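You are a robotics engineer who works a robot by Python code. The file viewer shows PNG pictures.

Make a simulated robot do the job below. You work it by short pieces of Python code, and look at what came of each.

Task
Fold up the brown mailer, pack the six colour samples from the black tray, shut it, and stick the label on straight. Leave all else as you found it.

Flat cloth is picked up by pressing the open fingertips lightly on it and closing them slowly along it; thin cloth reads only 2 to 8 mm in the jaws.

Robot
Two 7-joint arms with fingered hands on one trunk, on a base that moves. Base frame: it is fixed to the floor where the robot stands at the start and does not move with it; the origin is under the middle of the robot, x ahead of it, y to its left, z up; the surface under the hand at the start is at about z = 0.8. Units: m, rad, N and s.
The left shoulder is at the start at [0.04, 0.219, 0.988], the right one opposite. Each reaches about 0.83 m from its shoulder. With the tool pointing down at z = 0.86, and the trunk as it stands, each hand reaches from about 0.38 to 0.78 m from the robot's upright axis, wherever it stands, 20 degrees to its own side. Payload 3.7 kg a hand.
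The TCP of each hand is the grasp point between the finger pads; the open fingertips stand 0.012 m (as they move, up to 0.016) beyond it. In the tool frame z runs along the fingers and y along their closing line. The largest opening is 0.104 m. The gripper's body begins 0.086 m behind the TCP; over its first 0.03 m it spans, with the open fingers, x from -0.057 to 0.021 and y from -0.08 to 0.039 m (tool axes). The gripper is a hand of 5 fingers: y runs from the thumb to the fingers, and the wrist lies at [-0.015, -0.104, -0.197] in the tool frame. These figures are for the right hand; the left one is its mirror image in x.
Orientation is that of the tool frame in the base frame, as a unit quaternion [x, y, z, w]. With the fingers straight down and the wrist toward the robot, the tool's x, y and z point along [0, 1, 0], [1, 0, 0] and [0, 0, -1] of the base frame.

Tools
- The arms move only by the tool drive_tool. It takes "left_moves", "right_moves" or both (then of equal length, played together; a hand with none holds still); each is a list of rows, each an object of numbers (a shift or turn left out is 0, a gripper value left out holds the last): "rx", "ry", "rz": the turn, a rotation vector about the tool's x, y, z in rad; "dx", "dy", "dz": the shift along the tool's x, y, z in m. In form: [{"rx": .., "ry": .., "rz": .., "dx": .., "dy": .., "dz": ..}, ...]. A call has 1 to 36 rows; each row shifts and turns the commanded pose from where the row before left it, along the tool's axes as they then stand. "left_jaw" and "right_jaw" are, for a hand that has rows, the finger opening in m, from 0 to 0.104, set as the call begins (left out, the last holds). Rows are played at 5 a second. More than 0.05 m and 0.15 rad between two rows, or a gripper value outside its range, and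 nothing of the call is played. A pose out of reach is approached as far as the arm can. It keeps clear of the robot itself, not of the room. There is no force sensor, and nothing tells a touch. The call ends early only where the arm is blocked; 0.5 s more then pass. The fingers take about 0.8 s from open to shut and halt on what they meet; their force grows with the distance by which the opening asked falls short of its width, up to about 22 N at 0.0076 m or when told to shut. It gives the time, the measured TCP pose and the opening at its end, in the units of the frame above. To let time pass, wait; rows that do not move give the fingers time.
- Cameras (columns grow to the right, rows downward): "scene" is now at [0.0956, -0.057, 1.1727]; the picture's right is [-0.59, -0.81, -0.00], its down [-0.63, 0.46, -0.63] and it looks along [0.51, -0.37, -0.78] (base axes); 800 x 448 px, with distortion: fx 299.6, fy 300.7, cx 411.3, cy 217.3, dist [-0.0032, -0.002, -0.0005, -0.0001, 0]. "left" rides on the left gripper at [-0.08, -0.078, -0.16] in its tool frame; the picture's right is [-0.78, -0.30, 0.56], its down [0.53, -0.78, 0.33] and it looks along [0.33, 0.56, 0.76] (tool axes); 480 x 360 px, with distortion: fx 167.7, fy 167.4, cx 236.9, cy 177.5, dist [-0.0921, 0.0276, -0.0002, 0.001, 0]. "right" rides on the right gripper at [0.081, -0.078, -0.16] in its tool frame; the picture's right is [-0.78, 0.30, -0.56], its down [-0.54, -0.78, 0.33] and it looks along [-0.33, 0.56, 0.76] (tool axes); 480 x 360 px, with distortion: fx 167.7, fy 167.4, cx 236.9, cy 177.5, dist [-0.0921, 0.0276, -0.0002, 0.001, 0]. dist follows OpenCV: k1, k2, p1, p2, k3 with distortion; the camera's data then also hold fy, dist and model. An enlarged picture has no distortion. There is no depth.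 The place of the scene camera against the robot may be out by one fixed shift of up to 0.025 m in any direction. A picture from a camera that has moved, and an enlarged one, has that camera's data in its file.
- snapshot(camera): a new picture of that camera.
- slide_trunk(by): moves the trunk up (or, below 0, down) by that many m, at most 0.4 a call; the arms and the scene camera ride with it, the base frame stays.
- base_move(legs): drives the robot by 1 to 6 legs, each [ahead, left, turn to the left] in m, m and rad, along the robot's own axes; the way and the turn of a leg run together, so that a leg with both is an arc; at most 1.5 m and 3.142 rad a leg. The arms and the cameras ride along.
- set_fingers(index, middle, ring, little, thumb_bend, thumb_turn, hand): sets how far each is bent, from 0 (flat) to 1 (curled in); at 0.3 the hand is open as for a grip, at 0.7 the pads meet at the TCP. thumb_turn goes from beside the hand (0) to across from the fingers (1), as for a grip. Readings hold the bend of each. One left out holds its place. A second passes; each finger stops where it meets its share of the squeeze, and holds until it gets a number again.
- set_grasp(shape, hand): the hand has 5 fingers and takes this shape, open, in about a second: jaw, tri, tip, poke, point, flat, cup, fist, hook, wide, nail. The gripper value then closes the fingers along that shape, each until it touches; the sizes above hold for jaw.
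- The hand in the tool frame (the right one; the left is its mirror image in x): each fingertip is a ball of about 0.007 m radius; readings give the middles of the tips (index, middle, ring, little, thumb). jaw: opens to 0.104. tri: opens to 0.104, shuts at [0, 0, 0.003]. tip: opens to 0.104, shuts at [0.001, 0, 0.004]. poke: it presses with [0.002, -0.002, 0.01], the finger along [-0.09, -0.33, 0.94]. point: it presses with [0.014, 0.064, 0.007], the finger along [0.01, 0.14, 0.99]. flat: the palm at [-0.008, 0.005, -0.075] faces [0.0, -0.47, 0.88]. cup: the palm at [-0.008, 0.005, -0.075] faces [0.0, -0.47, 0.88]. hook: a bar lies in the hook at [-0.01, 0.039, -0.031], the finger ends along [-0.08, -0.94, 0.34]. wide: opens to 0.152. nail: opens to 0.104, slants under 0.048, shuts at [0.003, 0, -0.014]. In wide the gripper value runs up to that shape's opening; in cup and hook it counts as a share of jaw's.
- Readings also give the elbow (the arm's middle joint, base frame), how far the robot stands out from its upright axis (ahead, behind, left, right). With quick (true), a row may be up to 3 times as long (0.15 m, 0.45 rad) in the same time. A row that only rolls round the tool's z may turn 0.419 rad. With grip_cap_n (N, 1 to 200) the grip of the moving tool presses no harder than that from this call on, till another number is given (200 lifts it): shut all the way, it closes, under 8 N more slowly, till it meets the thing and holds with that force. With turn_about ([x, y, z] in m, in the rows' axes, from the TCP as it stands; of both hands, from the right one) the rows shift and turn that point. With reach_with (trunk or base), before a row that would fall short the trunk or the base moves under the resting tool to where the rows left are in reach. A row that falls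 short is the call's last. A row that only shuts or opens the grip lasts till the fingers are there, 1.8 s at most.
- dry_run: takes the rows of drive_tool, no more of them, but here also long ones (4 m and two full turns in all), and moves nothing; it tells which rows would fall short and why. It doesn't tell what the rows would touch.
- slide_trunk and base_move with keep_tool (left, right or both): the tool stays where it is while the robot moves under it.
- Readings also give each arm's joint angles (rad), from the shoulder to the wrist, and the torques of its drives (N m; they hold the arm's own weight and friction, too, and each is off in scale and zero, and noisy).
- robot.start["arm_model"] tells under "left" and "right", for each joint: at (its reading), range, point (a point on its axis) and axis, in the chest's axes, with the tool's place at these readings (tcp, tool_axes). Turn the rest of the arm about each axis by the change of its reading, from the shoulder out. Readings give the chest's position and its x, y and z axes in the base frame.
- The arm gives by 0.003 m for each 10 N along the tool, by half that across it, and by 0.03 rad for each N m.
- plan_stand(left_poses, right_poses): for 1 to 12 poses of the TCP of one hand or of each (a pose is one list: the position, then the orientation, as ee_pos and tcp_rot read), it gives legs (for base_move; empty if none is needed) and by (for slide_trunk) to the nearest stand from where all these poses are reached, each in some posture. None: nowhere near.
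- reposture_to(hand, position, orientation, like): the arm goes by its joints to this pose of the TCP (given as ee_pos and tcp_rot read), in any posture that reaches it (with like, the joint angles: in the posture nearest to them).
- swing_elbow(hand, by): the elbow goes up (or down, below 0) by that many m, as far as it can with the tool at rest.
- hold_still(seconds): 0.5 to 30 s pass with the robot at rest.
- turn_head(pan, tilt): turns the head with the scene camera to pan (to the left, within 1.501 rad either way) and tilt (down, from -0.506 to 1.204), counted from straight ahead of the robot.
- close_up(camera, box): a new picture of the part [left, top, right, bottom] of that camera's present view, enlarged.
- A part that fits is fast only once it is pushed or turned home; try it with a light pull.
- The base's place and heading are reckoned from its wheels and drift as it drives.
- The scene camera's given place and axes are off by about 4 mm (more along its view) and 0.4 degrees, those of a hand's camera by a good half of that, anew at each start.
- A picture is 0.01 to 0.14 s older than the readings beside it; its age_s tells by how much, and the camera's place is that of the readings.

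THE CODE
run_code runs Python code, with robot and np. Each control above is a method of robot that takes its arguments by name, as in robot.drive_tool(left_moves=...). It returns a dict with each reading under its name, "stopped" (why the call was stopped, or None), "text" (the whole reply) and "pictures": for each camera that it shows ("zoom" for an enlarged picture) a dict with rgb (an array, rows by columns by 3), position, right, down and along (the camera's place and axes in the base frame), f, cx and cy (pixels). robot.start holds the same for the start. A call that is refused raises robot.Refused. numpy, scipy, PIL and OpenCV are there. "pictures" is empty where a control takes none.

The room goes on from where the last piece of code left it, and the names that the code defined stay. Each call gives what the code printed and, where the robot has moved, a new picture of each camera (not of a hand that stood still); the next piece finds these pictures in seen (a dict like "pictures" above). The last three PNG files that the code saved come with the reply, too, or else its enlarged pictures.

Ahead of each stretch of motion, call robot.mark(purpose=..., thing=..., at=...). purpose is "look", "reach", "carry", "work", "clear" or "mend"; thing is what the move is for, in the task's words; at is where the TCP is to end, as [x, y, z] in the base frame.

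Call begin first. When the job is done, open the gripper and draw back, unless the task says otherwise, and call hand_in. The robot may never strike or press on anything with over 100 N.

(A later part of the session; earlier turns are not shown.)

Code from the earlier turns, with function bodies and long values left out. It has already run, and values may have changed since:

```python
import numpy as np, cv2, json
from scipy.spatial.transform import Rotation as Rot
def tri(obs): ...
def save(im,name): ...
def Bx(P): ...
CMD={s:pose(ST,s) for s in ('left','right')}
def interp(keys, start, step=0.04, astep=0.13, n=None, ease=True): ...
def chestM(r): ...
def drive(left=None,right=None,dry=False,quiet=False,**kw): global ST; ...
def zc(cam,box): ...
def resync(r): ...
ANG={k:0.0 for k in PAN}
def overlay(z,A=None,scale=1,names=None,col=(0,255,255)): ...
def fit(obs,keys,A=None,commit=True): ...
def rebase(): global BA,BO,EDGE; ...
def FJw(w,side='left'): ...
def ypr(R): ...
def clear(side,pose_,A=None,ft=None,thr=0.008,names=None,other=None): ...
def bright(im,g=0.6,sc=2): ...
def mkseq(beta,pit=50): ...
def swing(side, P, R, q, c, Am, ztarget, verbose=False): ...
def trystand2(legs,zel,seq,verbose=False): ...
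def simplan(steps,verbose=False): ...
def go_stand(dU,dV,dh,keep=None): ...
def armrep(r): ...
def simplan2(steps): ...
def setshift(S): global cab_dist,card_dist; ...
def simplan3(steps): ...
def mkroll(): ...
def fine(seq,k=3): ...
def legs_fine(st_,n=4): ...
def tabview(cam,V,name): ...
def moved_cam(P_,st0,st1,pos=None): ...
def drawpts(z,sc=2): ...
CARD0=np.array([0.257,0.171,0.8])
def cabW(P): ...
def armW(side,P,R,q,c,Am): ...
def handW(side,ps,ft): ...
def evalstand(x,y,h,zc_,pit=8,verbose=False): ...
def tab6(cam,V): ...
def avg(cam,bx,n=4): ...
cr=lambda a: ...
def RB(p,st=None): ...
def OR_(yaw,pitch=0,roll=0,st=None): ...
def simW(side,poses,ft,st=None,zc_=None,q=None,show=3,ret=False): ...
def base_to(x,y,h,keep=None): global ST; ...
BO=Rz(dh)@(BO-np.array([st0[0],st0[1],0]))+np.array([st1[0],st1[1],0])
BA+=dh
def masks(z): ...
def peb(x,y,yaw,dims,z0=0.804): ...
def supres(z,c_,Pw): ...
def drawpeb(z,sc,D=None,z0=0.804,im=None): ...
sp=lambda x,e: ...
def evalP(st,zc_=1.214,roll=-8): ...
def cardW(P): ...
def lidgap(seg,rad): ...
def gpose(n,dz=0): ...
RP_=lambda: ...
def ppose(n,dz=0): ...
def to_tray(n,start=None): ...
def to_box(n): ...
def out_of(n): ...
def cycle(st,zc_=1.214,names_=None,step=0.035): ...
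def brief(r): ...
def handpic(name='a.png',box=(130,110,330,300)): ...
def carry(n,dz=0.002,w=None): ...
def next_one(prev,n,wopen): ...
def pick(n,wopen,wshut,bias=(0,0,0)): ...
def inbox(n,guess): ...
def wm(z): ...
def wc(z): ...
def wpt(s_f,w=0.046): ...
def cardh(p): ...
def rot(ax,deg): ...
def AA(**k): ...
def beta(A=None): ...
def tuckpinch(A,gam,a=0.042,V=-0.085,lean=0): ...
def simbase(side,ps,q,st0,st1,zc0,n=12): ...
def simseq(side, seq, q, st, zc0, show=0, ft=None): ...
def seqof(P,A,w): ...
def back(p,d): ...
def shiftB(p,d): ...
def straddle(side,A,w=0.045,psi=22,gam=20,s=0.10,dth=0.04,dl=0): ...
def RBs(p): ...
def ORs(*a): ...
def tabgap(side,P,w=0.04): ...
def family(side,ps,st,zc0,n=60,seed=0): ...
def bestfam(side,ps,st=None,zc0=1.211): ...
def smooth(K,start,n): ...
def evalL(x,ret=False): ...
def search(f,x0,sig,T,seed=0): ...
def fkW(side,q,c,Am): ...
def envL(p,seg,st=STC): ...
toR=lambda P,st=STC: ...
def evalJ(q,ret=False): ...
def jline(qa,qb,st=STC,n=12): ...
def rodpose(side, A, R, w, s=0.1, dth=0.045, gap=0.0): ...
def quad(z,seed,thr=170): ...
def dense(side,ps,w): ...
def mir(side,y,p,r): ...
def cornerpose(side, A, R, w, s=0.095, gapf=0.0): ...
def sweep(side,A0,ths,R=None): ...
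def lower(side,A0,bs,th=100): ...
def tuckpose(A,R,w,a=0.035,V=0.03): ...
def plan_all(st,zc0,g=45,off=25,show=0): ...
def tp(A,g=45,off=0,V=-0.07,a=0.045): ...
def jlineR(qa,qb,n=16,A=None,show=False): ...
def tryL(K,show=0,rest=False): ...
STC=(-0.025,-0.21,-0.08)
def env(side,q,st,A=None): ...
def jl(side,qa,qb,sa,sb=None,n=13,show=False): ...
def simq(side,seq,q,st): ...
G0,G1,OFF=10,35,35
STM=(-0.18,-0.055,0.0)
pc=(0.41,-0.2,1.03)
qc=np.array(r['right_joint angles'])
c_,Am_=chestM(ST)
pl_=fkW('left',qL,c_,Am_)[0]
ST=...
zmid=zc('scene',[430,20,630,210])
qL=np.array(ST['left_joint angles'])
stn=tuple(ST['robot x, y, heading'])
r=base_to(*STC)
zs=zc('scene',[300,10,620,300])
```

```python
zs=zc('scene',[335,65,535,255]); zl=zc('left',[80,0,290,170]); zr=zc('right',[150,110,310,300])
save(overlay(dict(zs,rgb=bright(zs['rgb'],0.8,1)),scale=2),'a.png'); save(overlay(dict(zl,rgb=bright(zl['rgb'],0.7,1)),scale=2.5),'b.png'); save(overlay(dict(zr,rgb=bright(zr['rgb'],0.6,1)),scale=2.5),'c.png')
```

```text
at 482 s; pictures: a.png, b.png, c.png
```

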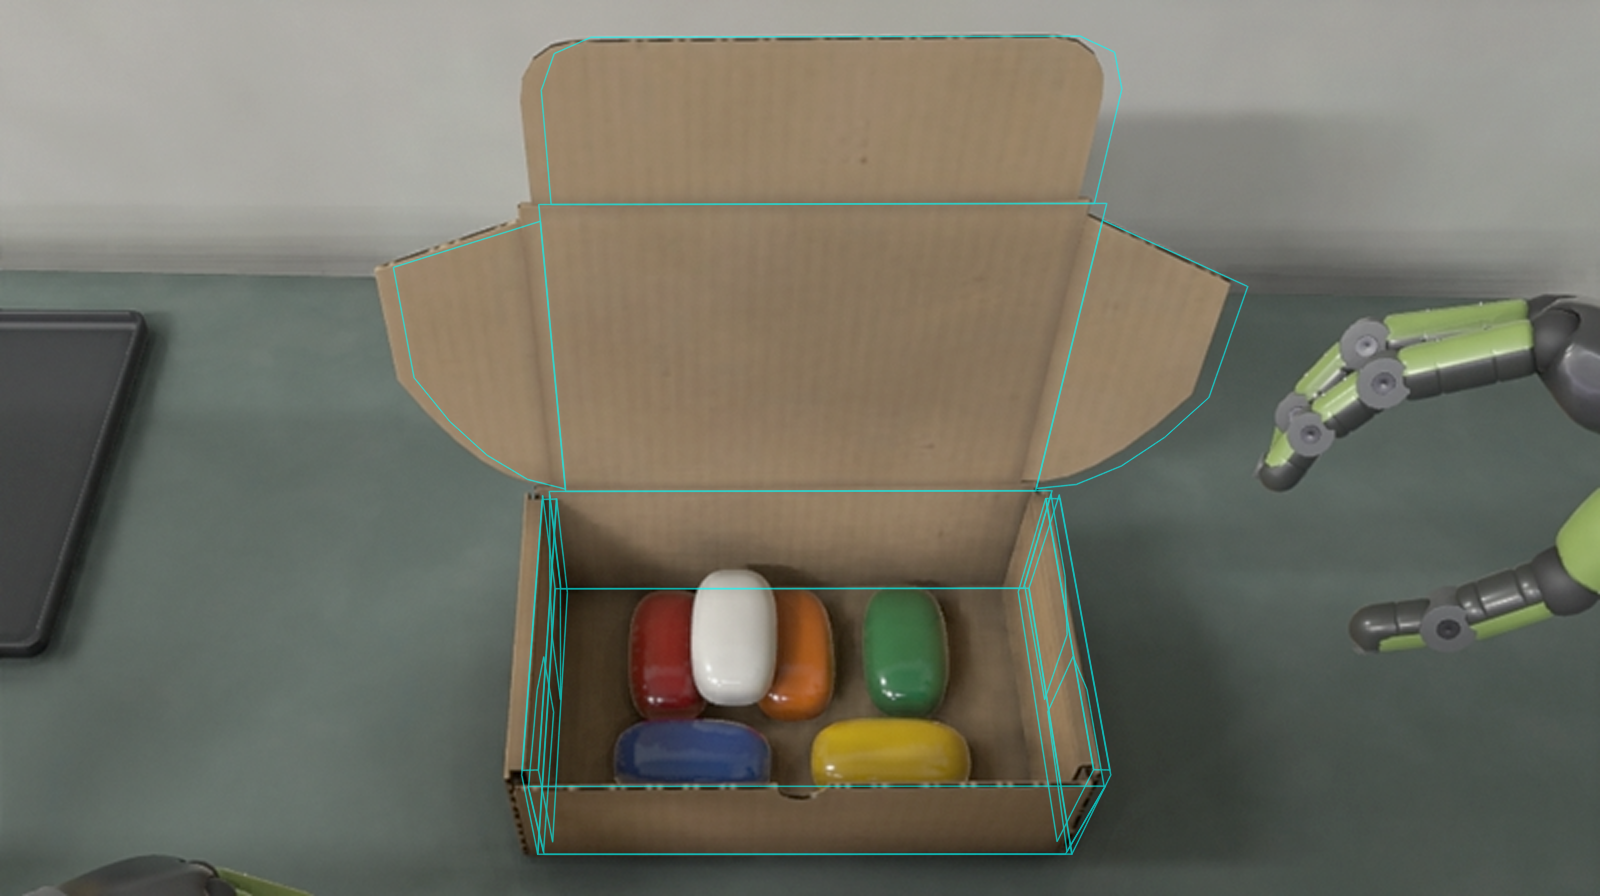

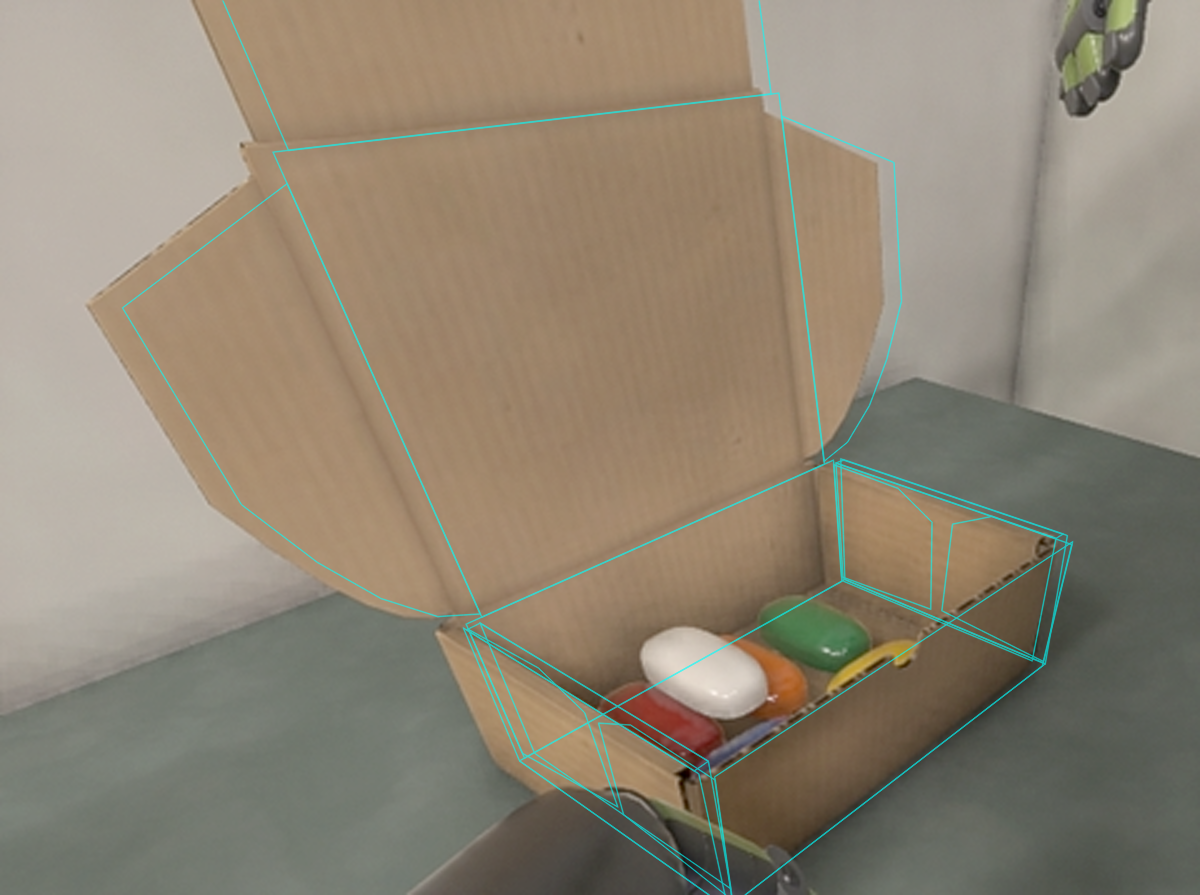

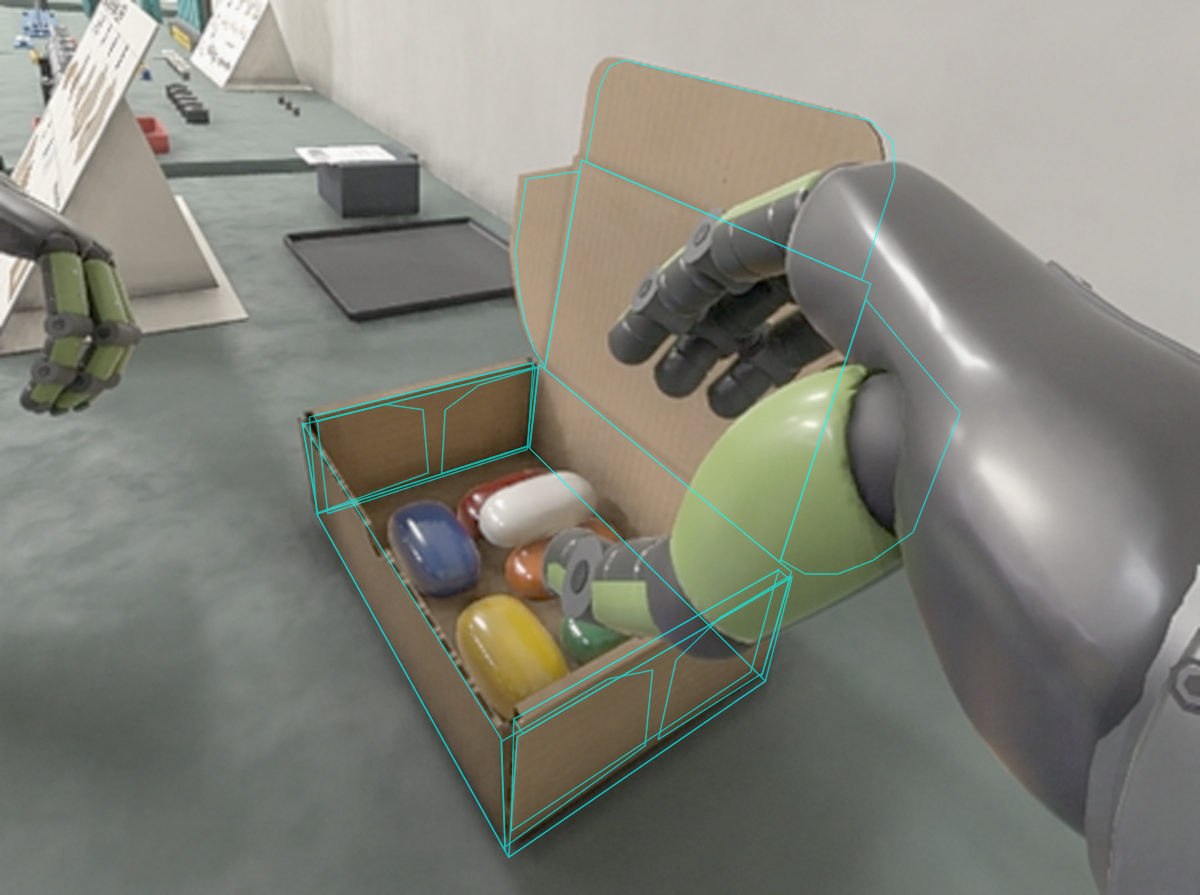

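```python
def O(z,sc,L): return [(z,(u+0.5)/sc-0.5,(v+0.5)/sc-0.5,n,p) for u,v,n,p in L]
obs=O(zs,2,[(519,204,'lid',(0.3065,0.115)),(1089,200,'lid',(0.3065,-0.115)),(375,268,'DL',(0.277,0.179)),(1231,284,'DR',(0.277,-0.179)),(398,379,'DL',(0.22,0.179)),(1193,393,'DR',(0.22,-0.179)),(524,854,'base',(-0.079,0.127)),(1060,853,'base',(-0.079,-0.127)),(797,786,'F',(-0.1525,0.0))])
obs+=O(zl,2.5,[(241,145,'lid',(0.3065,0.115)),(762,89,'lid',(0.3065,-0.115)),(87,304,'DL',(0.277,0.179)),(879,163,'DR',(0.277,-0.179)),(211,504,'DL',(0.22,0.179)),(884,303,'DR',(0.22,-0.179))])
obs+=O(zr,2.5,[(518,175,'DL',(0.277,0.179)),(574,156,'lid',(0.3065,0.115))])
BOprev=BO.copy(); BAprev=BA
A=fit(obs,['x','y','yaw','lid','DL','DR']); rebase(); print(BO-BOprev)
save(overlay(dict(zs,rgb=bright(zs['rgb'],0.8,1)),scale=2),'a.png'); save(overlay(dict(zl,rgb=bright(zl['rgb'],0.7,1)),scale=2.5),'b.png'); save(overlay(dict(zr,rgb=bright(zr['rgb'],0.6,1)),scale=2.5),'c.png')
for nm,o in {'creaseL top':[(zs,528/2,226/2),(zl,262/2.5,190/2.5)],'creaseL bot':[(zs,551/2,484/2),(zl,450/2.5,608/2.5)],'creaseR top':[(zs,1078/2,222/2),(zl,765/2.5,118/2.5)],'creaseR bot':[(zs,1021/2,479/2),(zl,804/2.5,456/2.5)]}.items(): X,res=tri(o); print(nm,Bx(X).round(4),np.round(res,4))
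```

```text
{'x': 0.0008, 'y': 0.0073, 'yaw': 0.3, 'lid': -3.9, 'DL': -0.4, 'DR': 10.6} res mm [0.2 1.  0.4 1.8 0.8 1.2 1.6 1.1 1.4 2.3 1.8 2.3 0.3 2.9 2.1 1.3 0.5]
frame [ 0.4568 -0.2825  0.8   ] -4.3038872758591715 edge -0.148530979868137
[0.0014 0.0072 0.    ]
creaseL top [0.0997 0.1135 0.2188] [0.0018 0.0018]
creaseL bot [0.0845 0.1155 0.0804] [0.0028 0.0028]
creaseR top [ 0.0971 -0.1129  0.2204] [0.0005 0.0005]
creaseR bot [ 0.0868 -0.1153  0.0789] [0.0018 0.0018]
at 482 s; pictures: a.png, b.png, c.png
```

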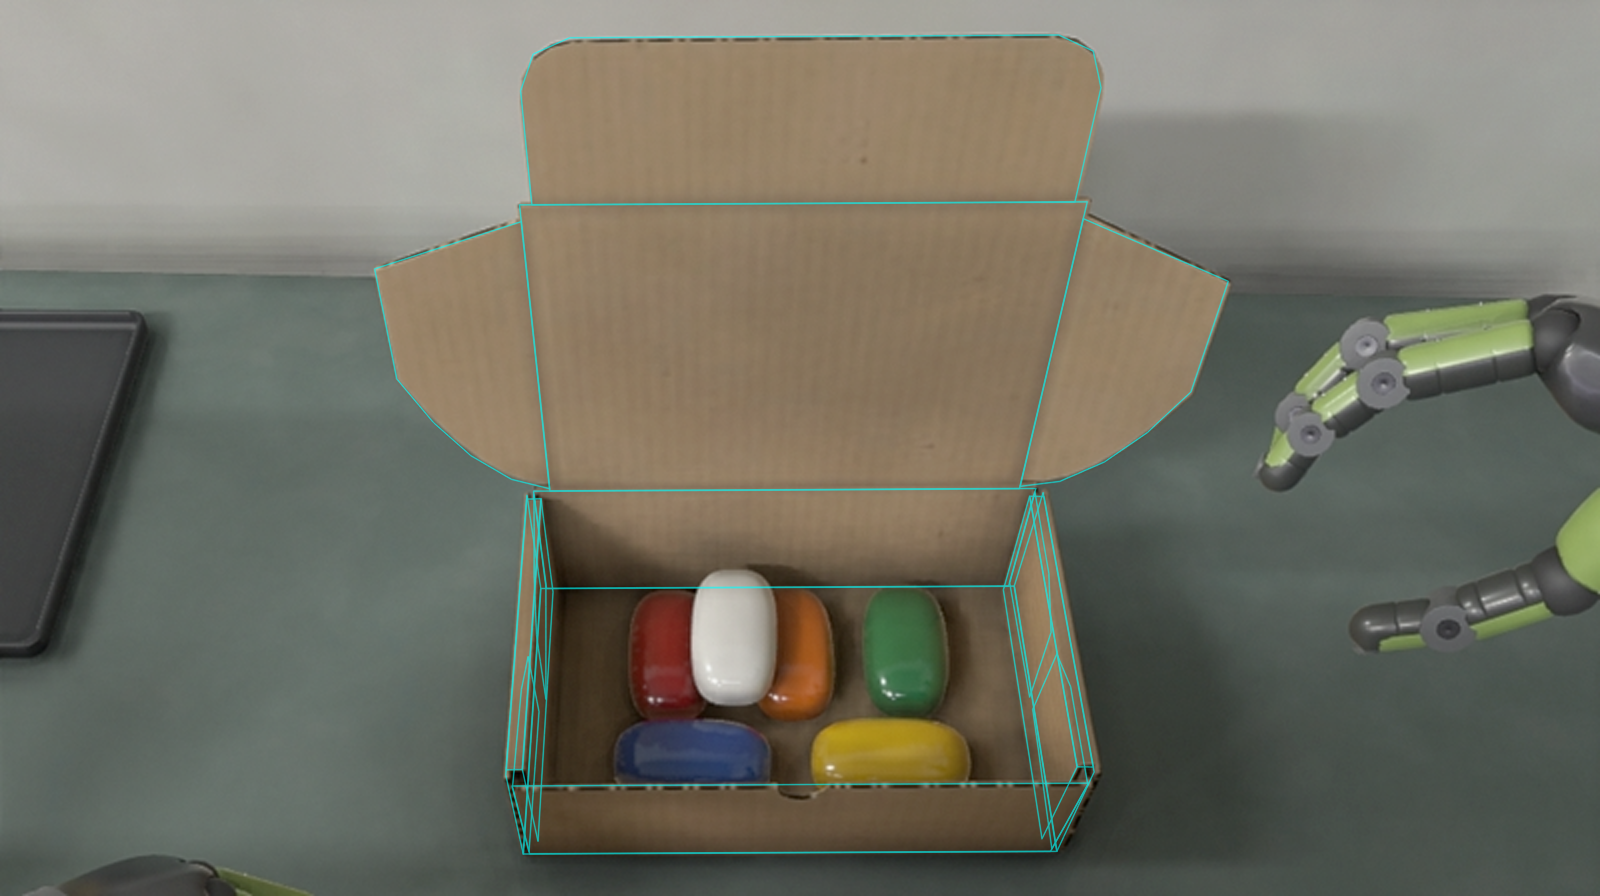

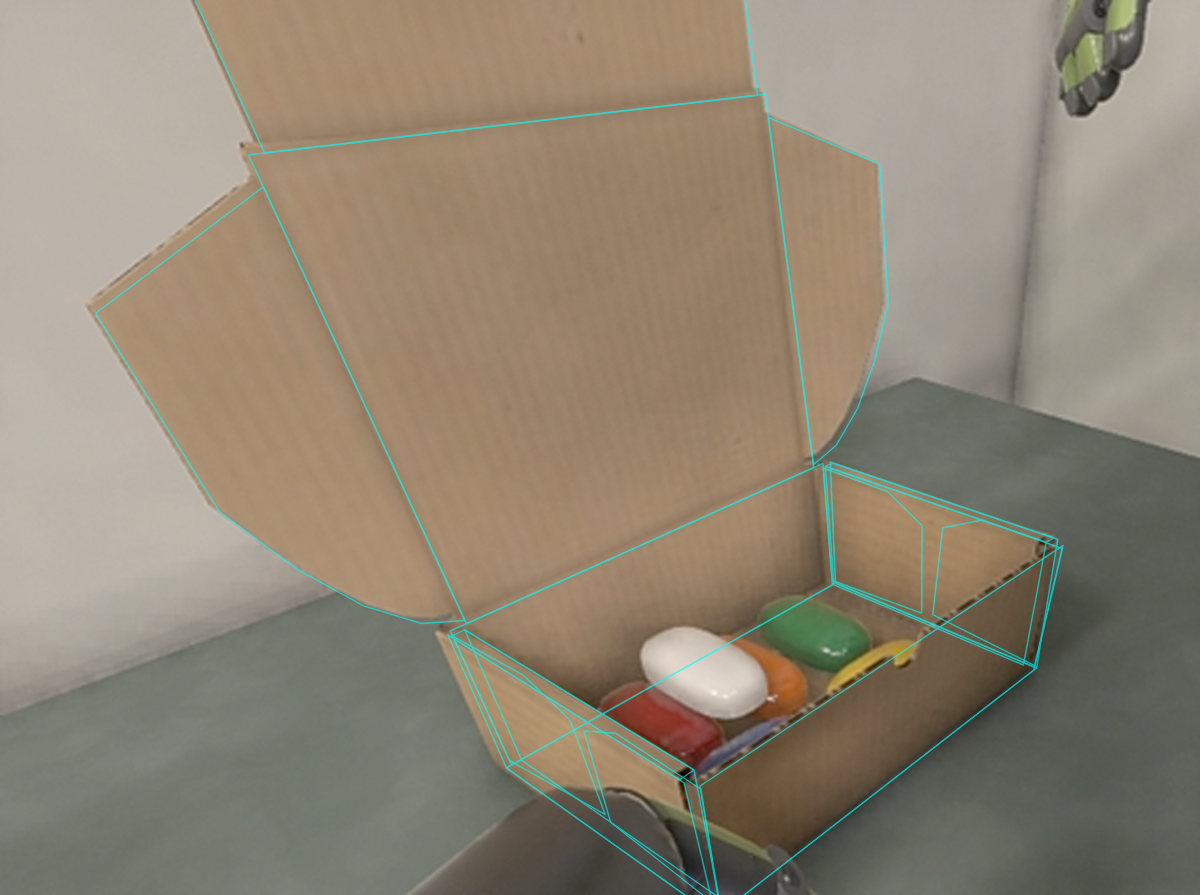

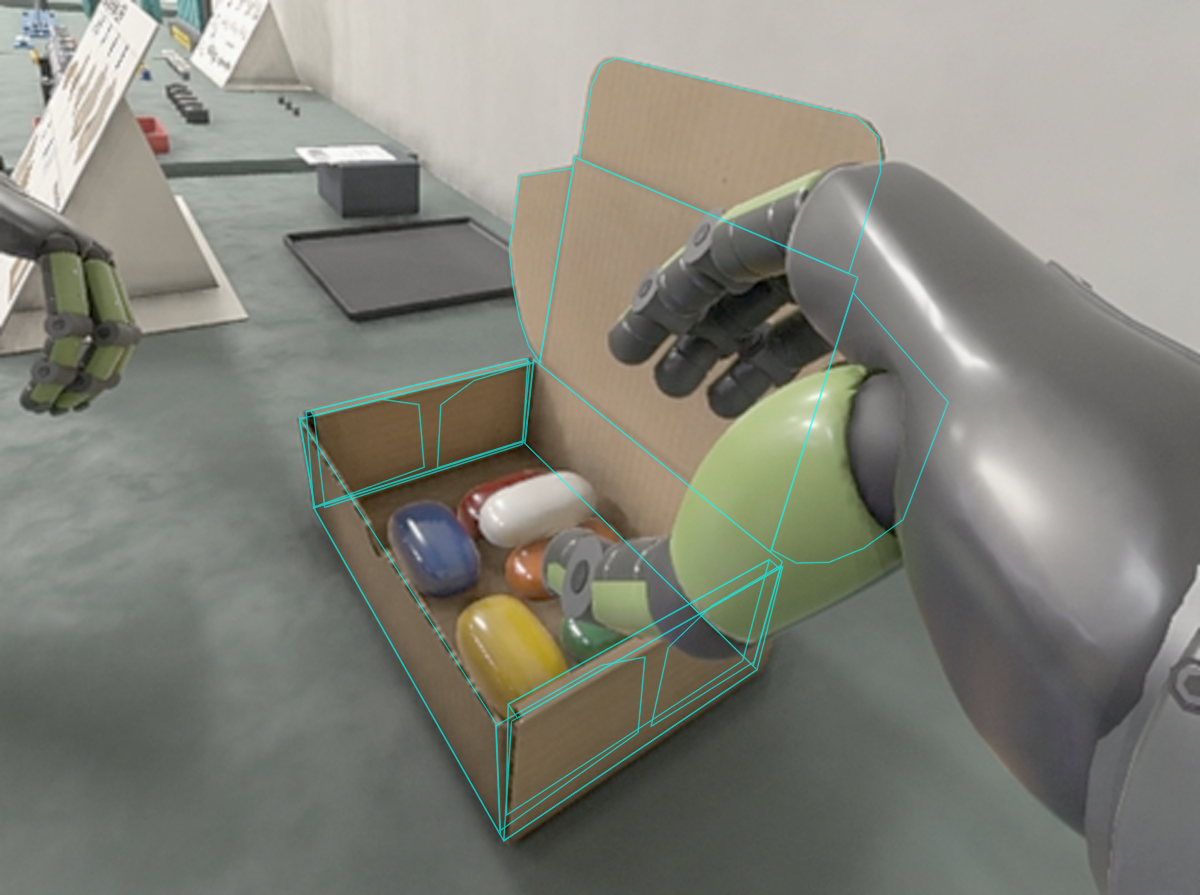

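```python
DRIFT=np.array([0.0014,0.0072,0]); CARD0=CARD0+DRIFT
STC=tuple(ST['robot x, y, heading']); ZC=ST['chest position'][2]
def minclear(side,P,A,w,skip=('base',)):
    o={}
    for p in P:
        for k,v in clear(side,p,A,FJw(w,side),thr=0.02).items():
            if k not in skip and (k not in o or v[1]<o[k][1]): o[k]=v
    return o
p0=shiftB(tp(ANG,G0,OFF,V=-0.085),(-0.008,0,0))
Lst=shiftB(sweep('left',ANG,[0])[0][0],(0.008,0,0)); print(Bx(Lst[0]).round(3),Bx(p0[0]).round(3))
PLs=smooth([shiftB(Lst,(-0.21,0.0,0.01)),shiftB(Lst,(-0.09,0.0,0.065)),shiftB(Lst,(-0.015,0.004,0.05)),Lst],CMD['left'],16)
PRs=smooth([shiftB(back(p0,0.075),(-0.035,0,-0.008)),back(p0,0.04),p0],CMD['right'],12)
print('L',minclear('left',PLs,ANG,0.05)); print('R',minclear('right',PRs,ANG,0.05))
print(simseq('left',seqof(PLs,ANG,0.05),np.array(ST['left_joint angles']),STC,ZC,show=3)[1]); print(simseq('right',seqof(PRs,ANG,0.05),np.array(ST['right_joint angles']),STC,ZC,show=4)[1])
print(max(np.linalg.norm(a[0]-b[0]) for a,b in zip(PLs,PLs[1:])))
drive(left=PLs,right=PRs,dry=True)
```

```text
[0.143 0.148 0.181] [ 0.096 -0.088  0.274]
L {'tuck': ('tip0', 11), 'DL': ('tip4', 3)}
R {'tuck': ('tip0', 7)}
0 e0.000 m0.23 card0.109 cab0.477 lid0.336 tab0.084 sw0.29 dq0.05 el [-0.02  0.16  0.94] [-0.3   0.48  0.16  2.28  1.31 -1.37 -0.07]
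3 e0.000 m0.33 card0.087 cab0.477 lid0.287 tab0.070 sw0.32 dq0.08 el [0.05 0.14 0.93] [-0.05  0.44  0.09  2.19  1.31 -1.34 -0.04]
6 e0.000 m0.48 card0.069 cab0.477 lid0.241 tab0.076 sw0.36 dq0.09 el [0.12 0.12 0.94] [ 0.21  0.4   0.02  2.03  1.31 -1.32 -0.02]
9 e0.000 m0.65 card0.052 cab0.477 lid0.207 tab0.110 sw0.42 dq0.11 el [0.2  0.11 0.97] [ 0.52  0.37 -0.06  1.77  1.3  -1.36 -0.02]
12 e0.000 m0.67 card0.041 cab0.477 lid0.176 tab0.160 sw0.51 dq0.17 el [0.27 0.08 1.02] [ 0.8   0.31 -0.13  1.3   1.3  -1.34 -0.21]
15 e0.000 m0.65 card0.049 cab0.477 lid0.134 tab0.165 sw0.55 dq0.05 el [0.28 0.06 1.02] [ 0.83  0.25 -0.14  1.02  1.32 -1.25 -0.45]
err 0.0000 marg 0.23 card 0.041 cab 0.477 lid 0.134 table 0.069 sw 0.29 dq 0.17
0 e0.000 m0.64 card0.581 cab0.170 lid0.265 tab0.252 sw0.39 dq0.06 el [ 0.04 -0.75  1.19] [ 1.23  1.4  -1.59  1.87 -0.07  0.64  1.91]
4 e0.000 m0.84 card0.610 cab0.170 lid0.244 tab0.213 sw0.44 dq0.10 el [ 0.06 -0.74  1.17] [ 1.1   1.29 -1.52  1.67  0.38  0.74  1.82]
8 e0.000 m1.06 card0.589 cab0.170 lid0.165 tab0.200 sw0.48 dq0.08 el [ 0.13 -0.71  1.14] [ 1.11  1.03 -1.46  1.45  0.54  0.69  1.86]
11 e0.000 m1.10 card0.533 cab0.170 lid0.099 tab0.196 sw0.49 dq0.03 el [ 0.17 -0.68  1.12] [ 1.11  0.87 -1.43  1.41  0.57  0.57  1.79]
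err 0.0000 marg 0.64 card 0.533 cab 0.170 lid 0.099 table 0.196 sw 0.39 dq 0.12
0.03325518594854015
every row is in reach
left fingertips at the last pose, as now bent (base frame): [[0.625, -0.163, 0.991], [0.635, -0.154, 0.981], [0.647, -0.142, 0.975], [0.659, -0.128, 0.976], [0.589, -0.132, 0.971]]
right fingertips at the last pose, as now bent (base frame): [[0.568, -0.375, 1.093], [0.576, -0.378, 1.078], [0.584, -0.386, 1.066], [0.591, -0.401, 1.055], [0.517, -0.373, 1.058]]
at 482 s; pictures: scene
```

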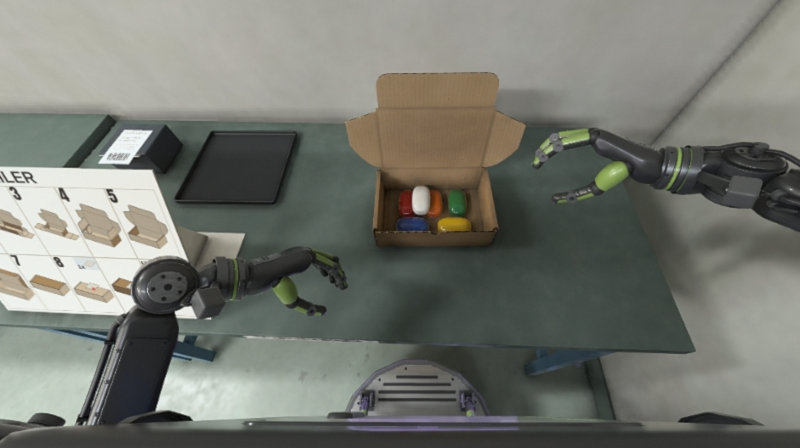

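```python
PLs=smooth([shiftB(Lst,(-0.21,0.002,0.01)),shiftB(Lst,(-0.09,0.008,0.068)),shiftB(Lst,(-0.004,0.008,0.052)),Lst],CMD['left'],16)
print('L',minclear('left',PLs,ANG,0.05))
robot.mark(purpose='reach',thing='tuck flap and left dust flap of the brown mailer',at=p0[0].tolist())
r=drive(left=PLs,right=PRs,left_jaw=0.05,right_jaw=0.05); print(r['left_elbow'],r['right_elbow'])
print(np.round(env('left',r['left_joint angles'],STC)[:5],3))
zs=zc('scene',[300,40,620,260]); im=overlay(zs,scale=2); save(im,'a.png')
```

```text
L {'DL': ('th', 7)}
t 486.4
left tcp [0.1416 0.1494 0.1814] meas-cmd mm [-1.6  1.3  0.1] rot [ 0.001 -0.002  0.002] w 0.0489 elbow [-0.212  0.332  0.221] q [ 0.82  0.26 -0.14  1.06  1.33 -1.25 -0.43]
   tips [[0.1634, 0.1279, 0.1932], [0.1743, 0.1372, 0.184], [0.1845, 0.1506, 0.178], [0.1952, 0.1659, 0.1779], [0.1145, 0.1626, 0.1678]]
right tcp [ 0.0939 -0.0891  0.2738] meas-cmd mm [-1.9 -0.6  0.1] rot [ 0.003  0.001 -0.001] w 0.0497 elbow [-0.261 -0.416  0.318] q [ 1.08  0.88 -1.39  1.44  0.54  0.55  1.8 ]
   tips [[0.119, -0.0844, 0.2941], [0.128, -0.0875, 0.2792], [0.1358, -0.0936, 0.2661], [0.1431, -0.1084, 0.2553], [0.0652, -0.086, 0.2578]]
[0.2708, 0.0647, 1.0209] [0.1656, -0.6782, 1.1184]
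[0.154 0.045 0.008 0.479 0.353]
at 486 s; pictures: scene, right, left, a.png
```

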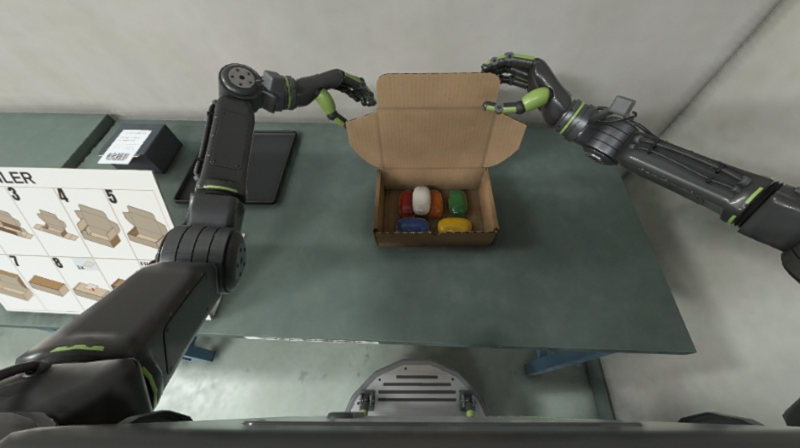

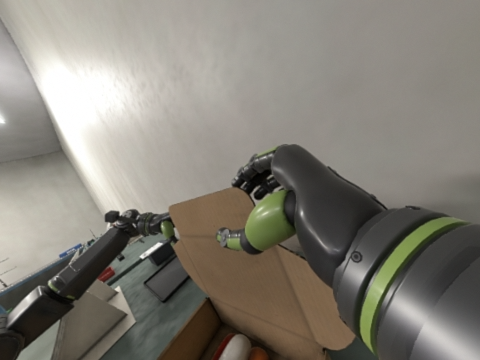

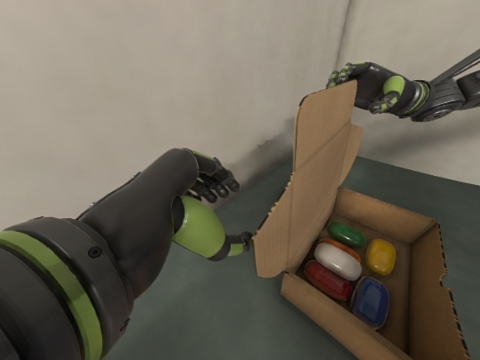

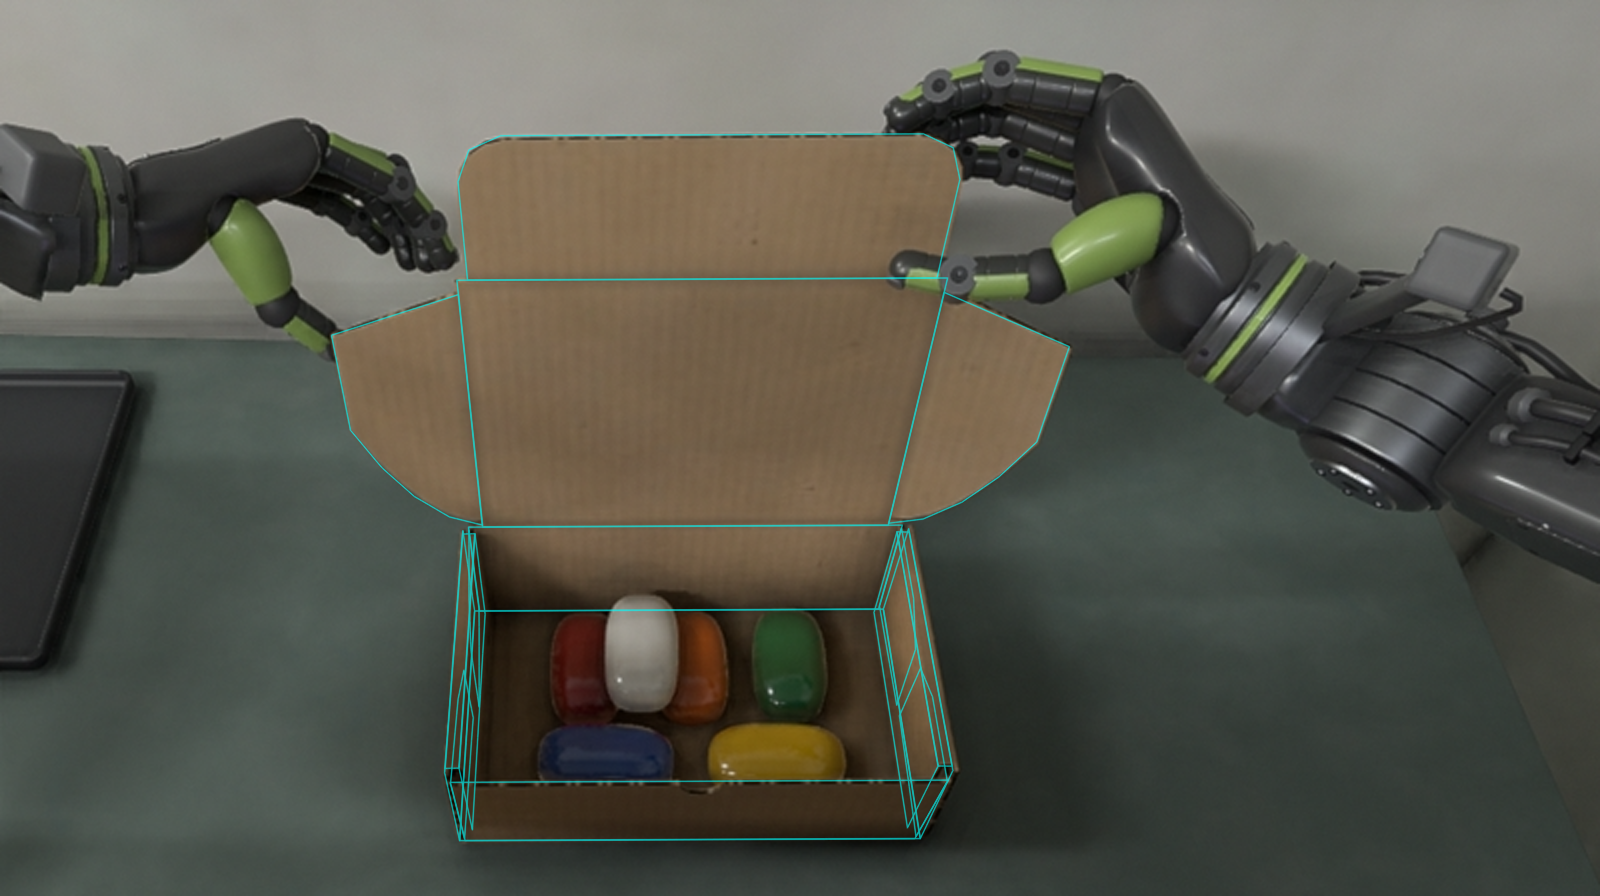

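```python
def tfold(t): 
    f=(t-OFF)/(110-OFF); return tp(AA(tuck=t),G0+(G1-G0)*f,-8*f,V=-0.085)
pin=tfold(OFF); P=interp([pin],CMD['right'],n=4,ease=False)+[pin]
robot.mark(purpose='work',thing='tuck flap of the brown mailer',at=tfold(110)[0].tolist())
r=drive(right=P,right_jaw=0.0,grip_cap_n=14)
zl=zc('left',[220,40,460,240]); save(overlay(dict(zl,rgb=bright(zl['rgb'],0.8,1)),AA(tuck=35),scale=2.5),'a.png')
```

```text
t 487.9
right tcp [ 0.0767 -0.0883  0.2691] meas-cmd mm [-0.6  0.2  0.6] rot [ 0.003  0.001 -0.001] w 0.0167 elbow [-0.275 -0.425  0.312] q [ 1.03  0.92 -1.36  1.52  0.56  0.53  1.75]
   tips [[0.0946, -0.0826, 0.2841], [0.0935, -0.086, 0.2648], [0.1015, -0.0935, 0.2518], [0.1105, -0.1071, 0.2429], [0.0633, -0.085, 0.2613]]
at 488 s; pictures: scene, right, a.png
```

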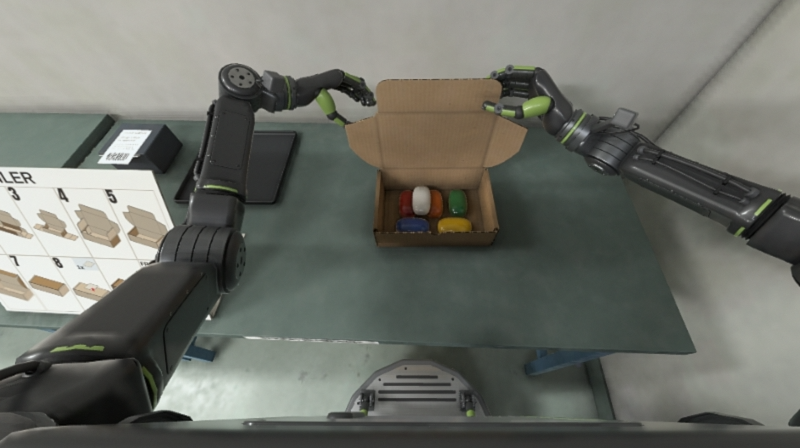

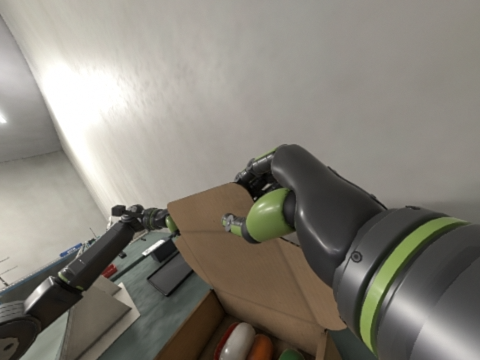

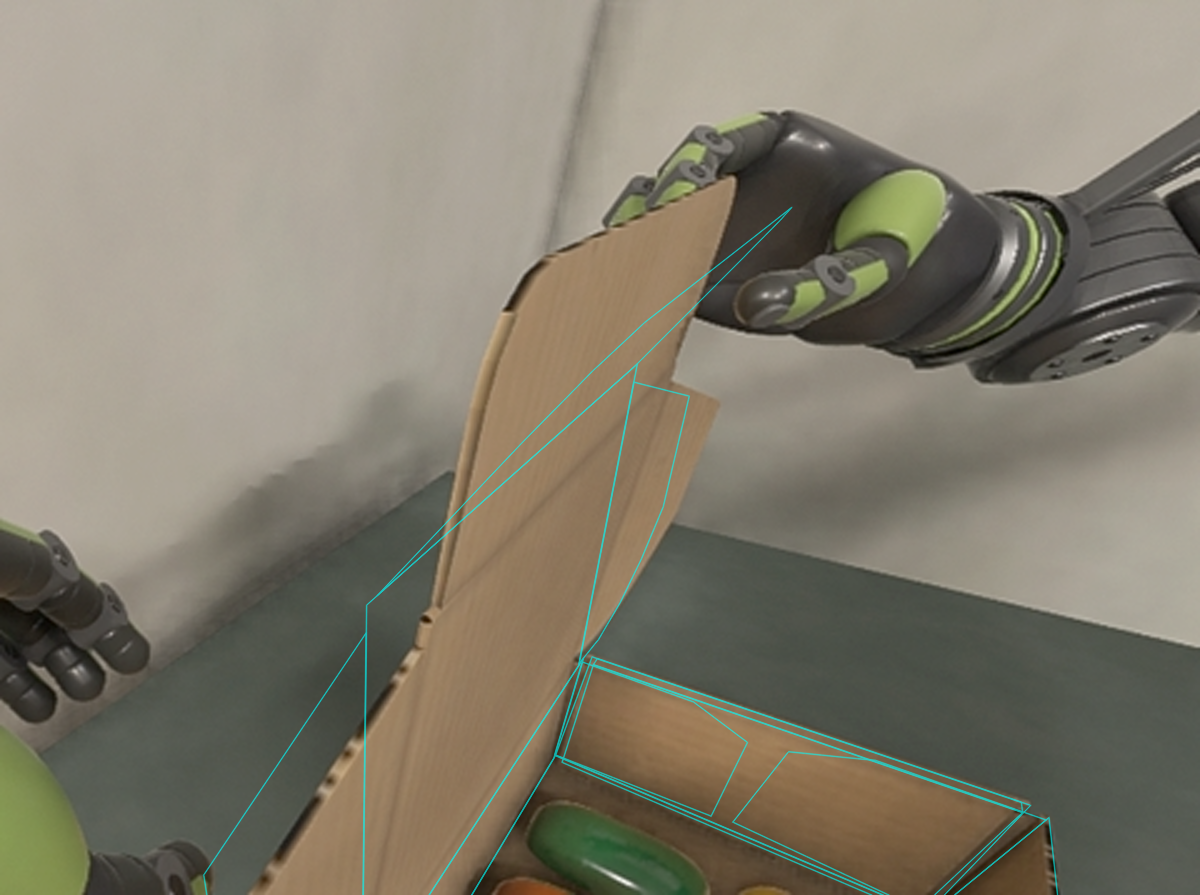

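```python
r=robot.snapshot(camera='left'); print(r['clock'],r['right_gripper_width'],r['right_fingertips'],r['right_bend'])
zl=zc('left',[280,50,420,160]); save(bright(zl['rgb'],0.8,2),'a.png')
```

```text
Traceback (most recent call last):
  File "code286", line 1, in <module>
    r=robot.snapshot(camera='left'); print(r['clock'],r['right_gripper_width'],r['right_fingertips'],r['right_bend'])
                                           ~^^^^^^^^^
KeyError: 'clock'
at 489 s; pictures: none, as the robot has not moved
```

```python
print(r.keys(), r['text'][:300])
zl=zc('left',[280,50,420,160]); save(bright(zl['rgb'],0.8,2),'a.png'); zr=zc('right',[190,150,310,260]); save(bright(zr['rgb'],0.8,2),'b.png')
print(ST['right_fingertips'],ST['right_bend'])
```

```text
dict_keys(['stopped', 'text', 'taken', 'pictures']) taken
[[0.0055, 0.0229, 0.0049], [-0.0112, 0.0127, 0.0043], [-0.0275, 0.0135, -0.0005], [-0.0418, 0.0172, -0.0118], [0.0001, -0.0155, 0.0033]] [0.58, 0.65, 0.65, 0.65, 0.65, 1.0]
at 489 s; pictures: a.png, b.png
```

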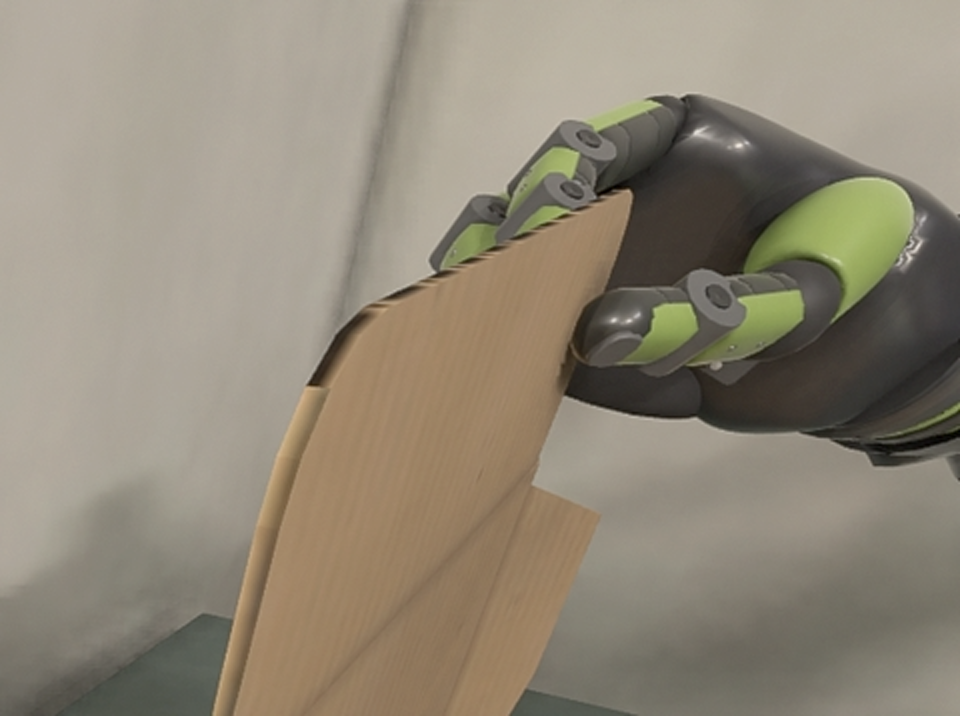

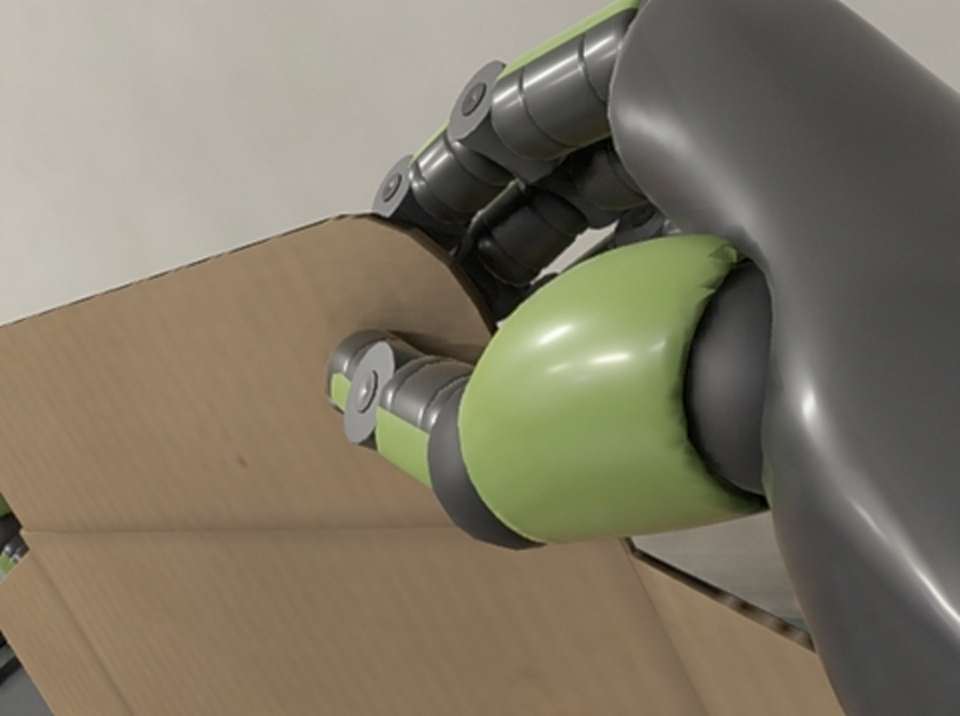

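```python
zl=zc('left',[220,40,460,300]); zs=zc('scene',[335,55,535,255])
A=AA(beta=88,tuck=8)
save(overlay(dict(zl,rgb=bright(zl['rgb'],0.8,1)),A,scale=2.5),'a.png'); save(overlay(dict(zs,rgb=bright(zs['rgb'],0.8,1)),A,scale=1.6),'b.png')
```

```text
at 489 s; pictures: a.png, b.png
```

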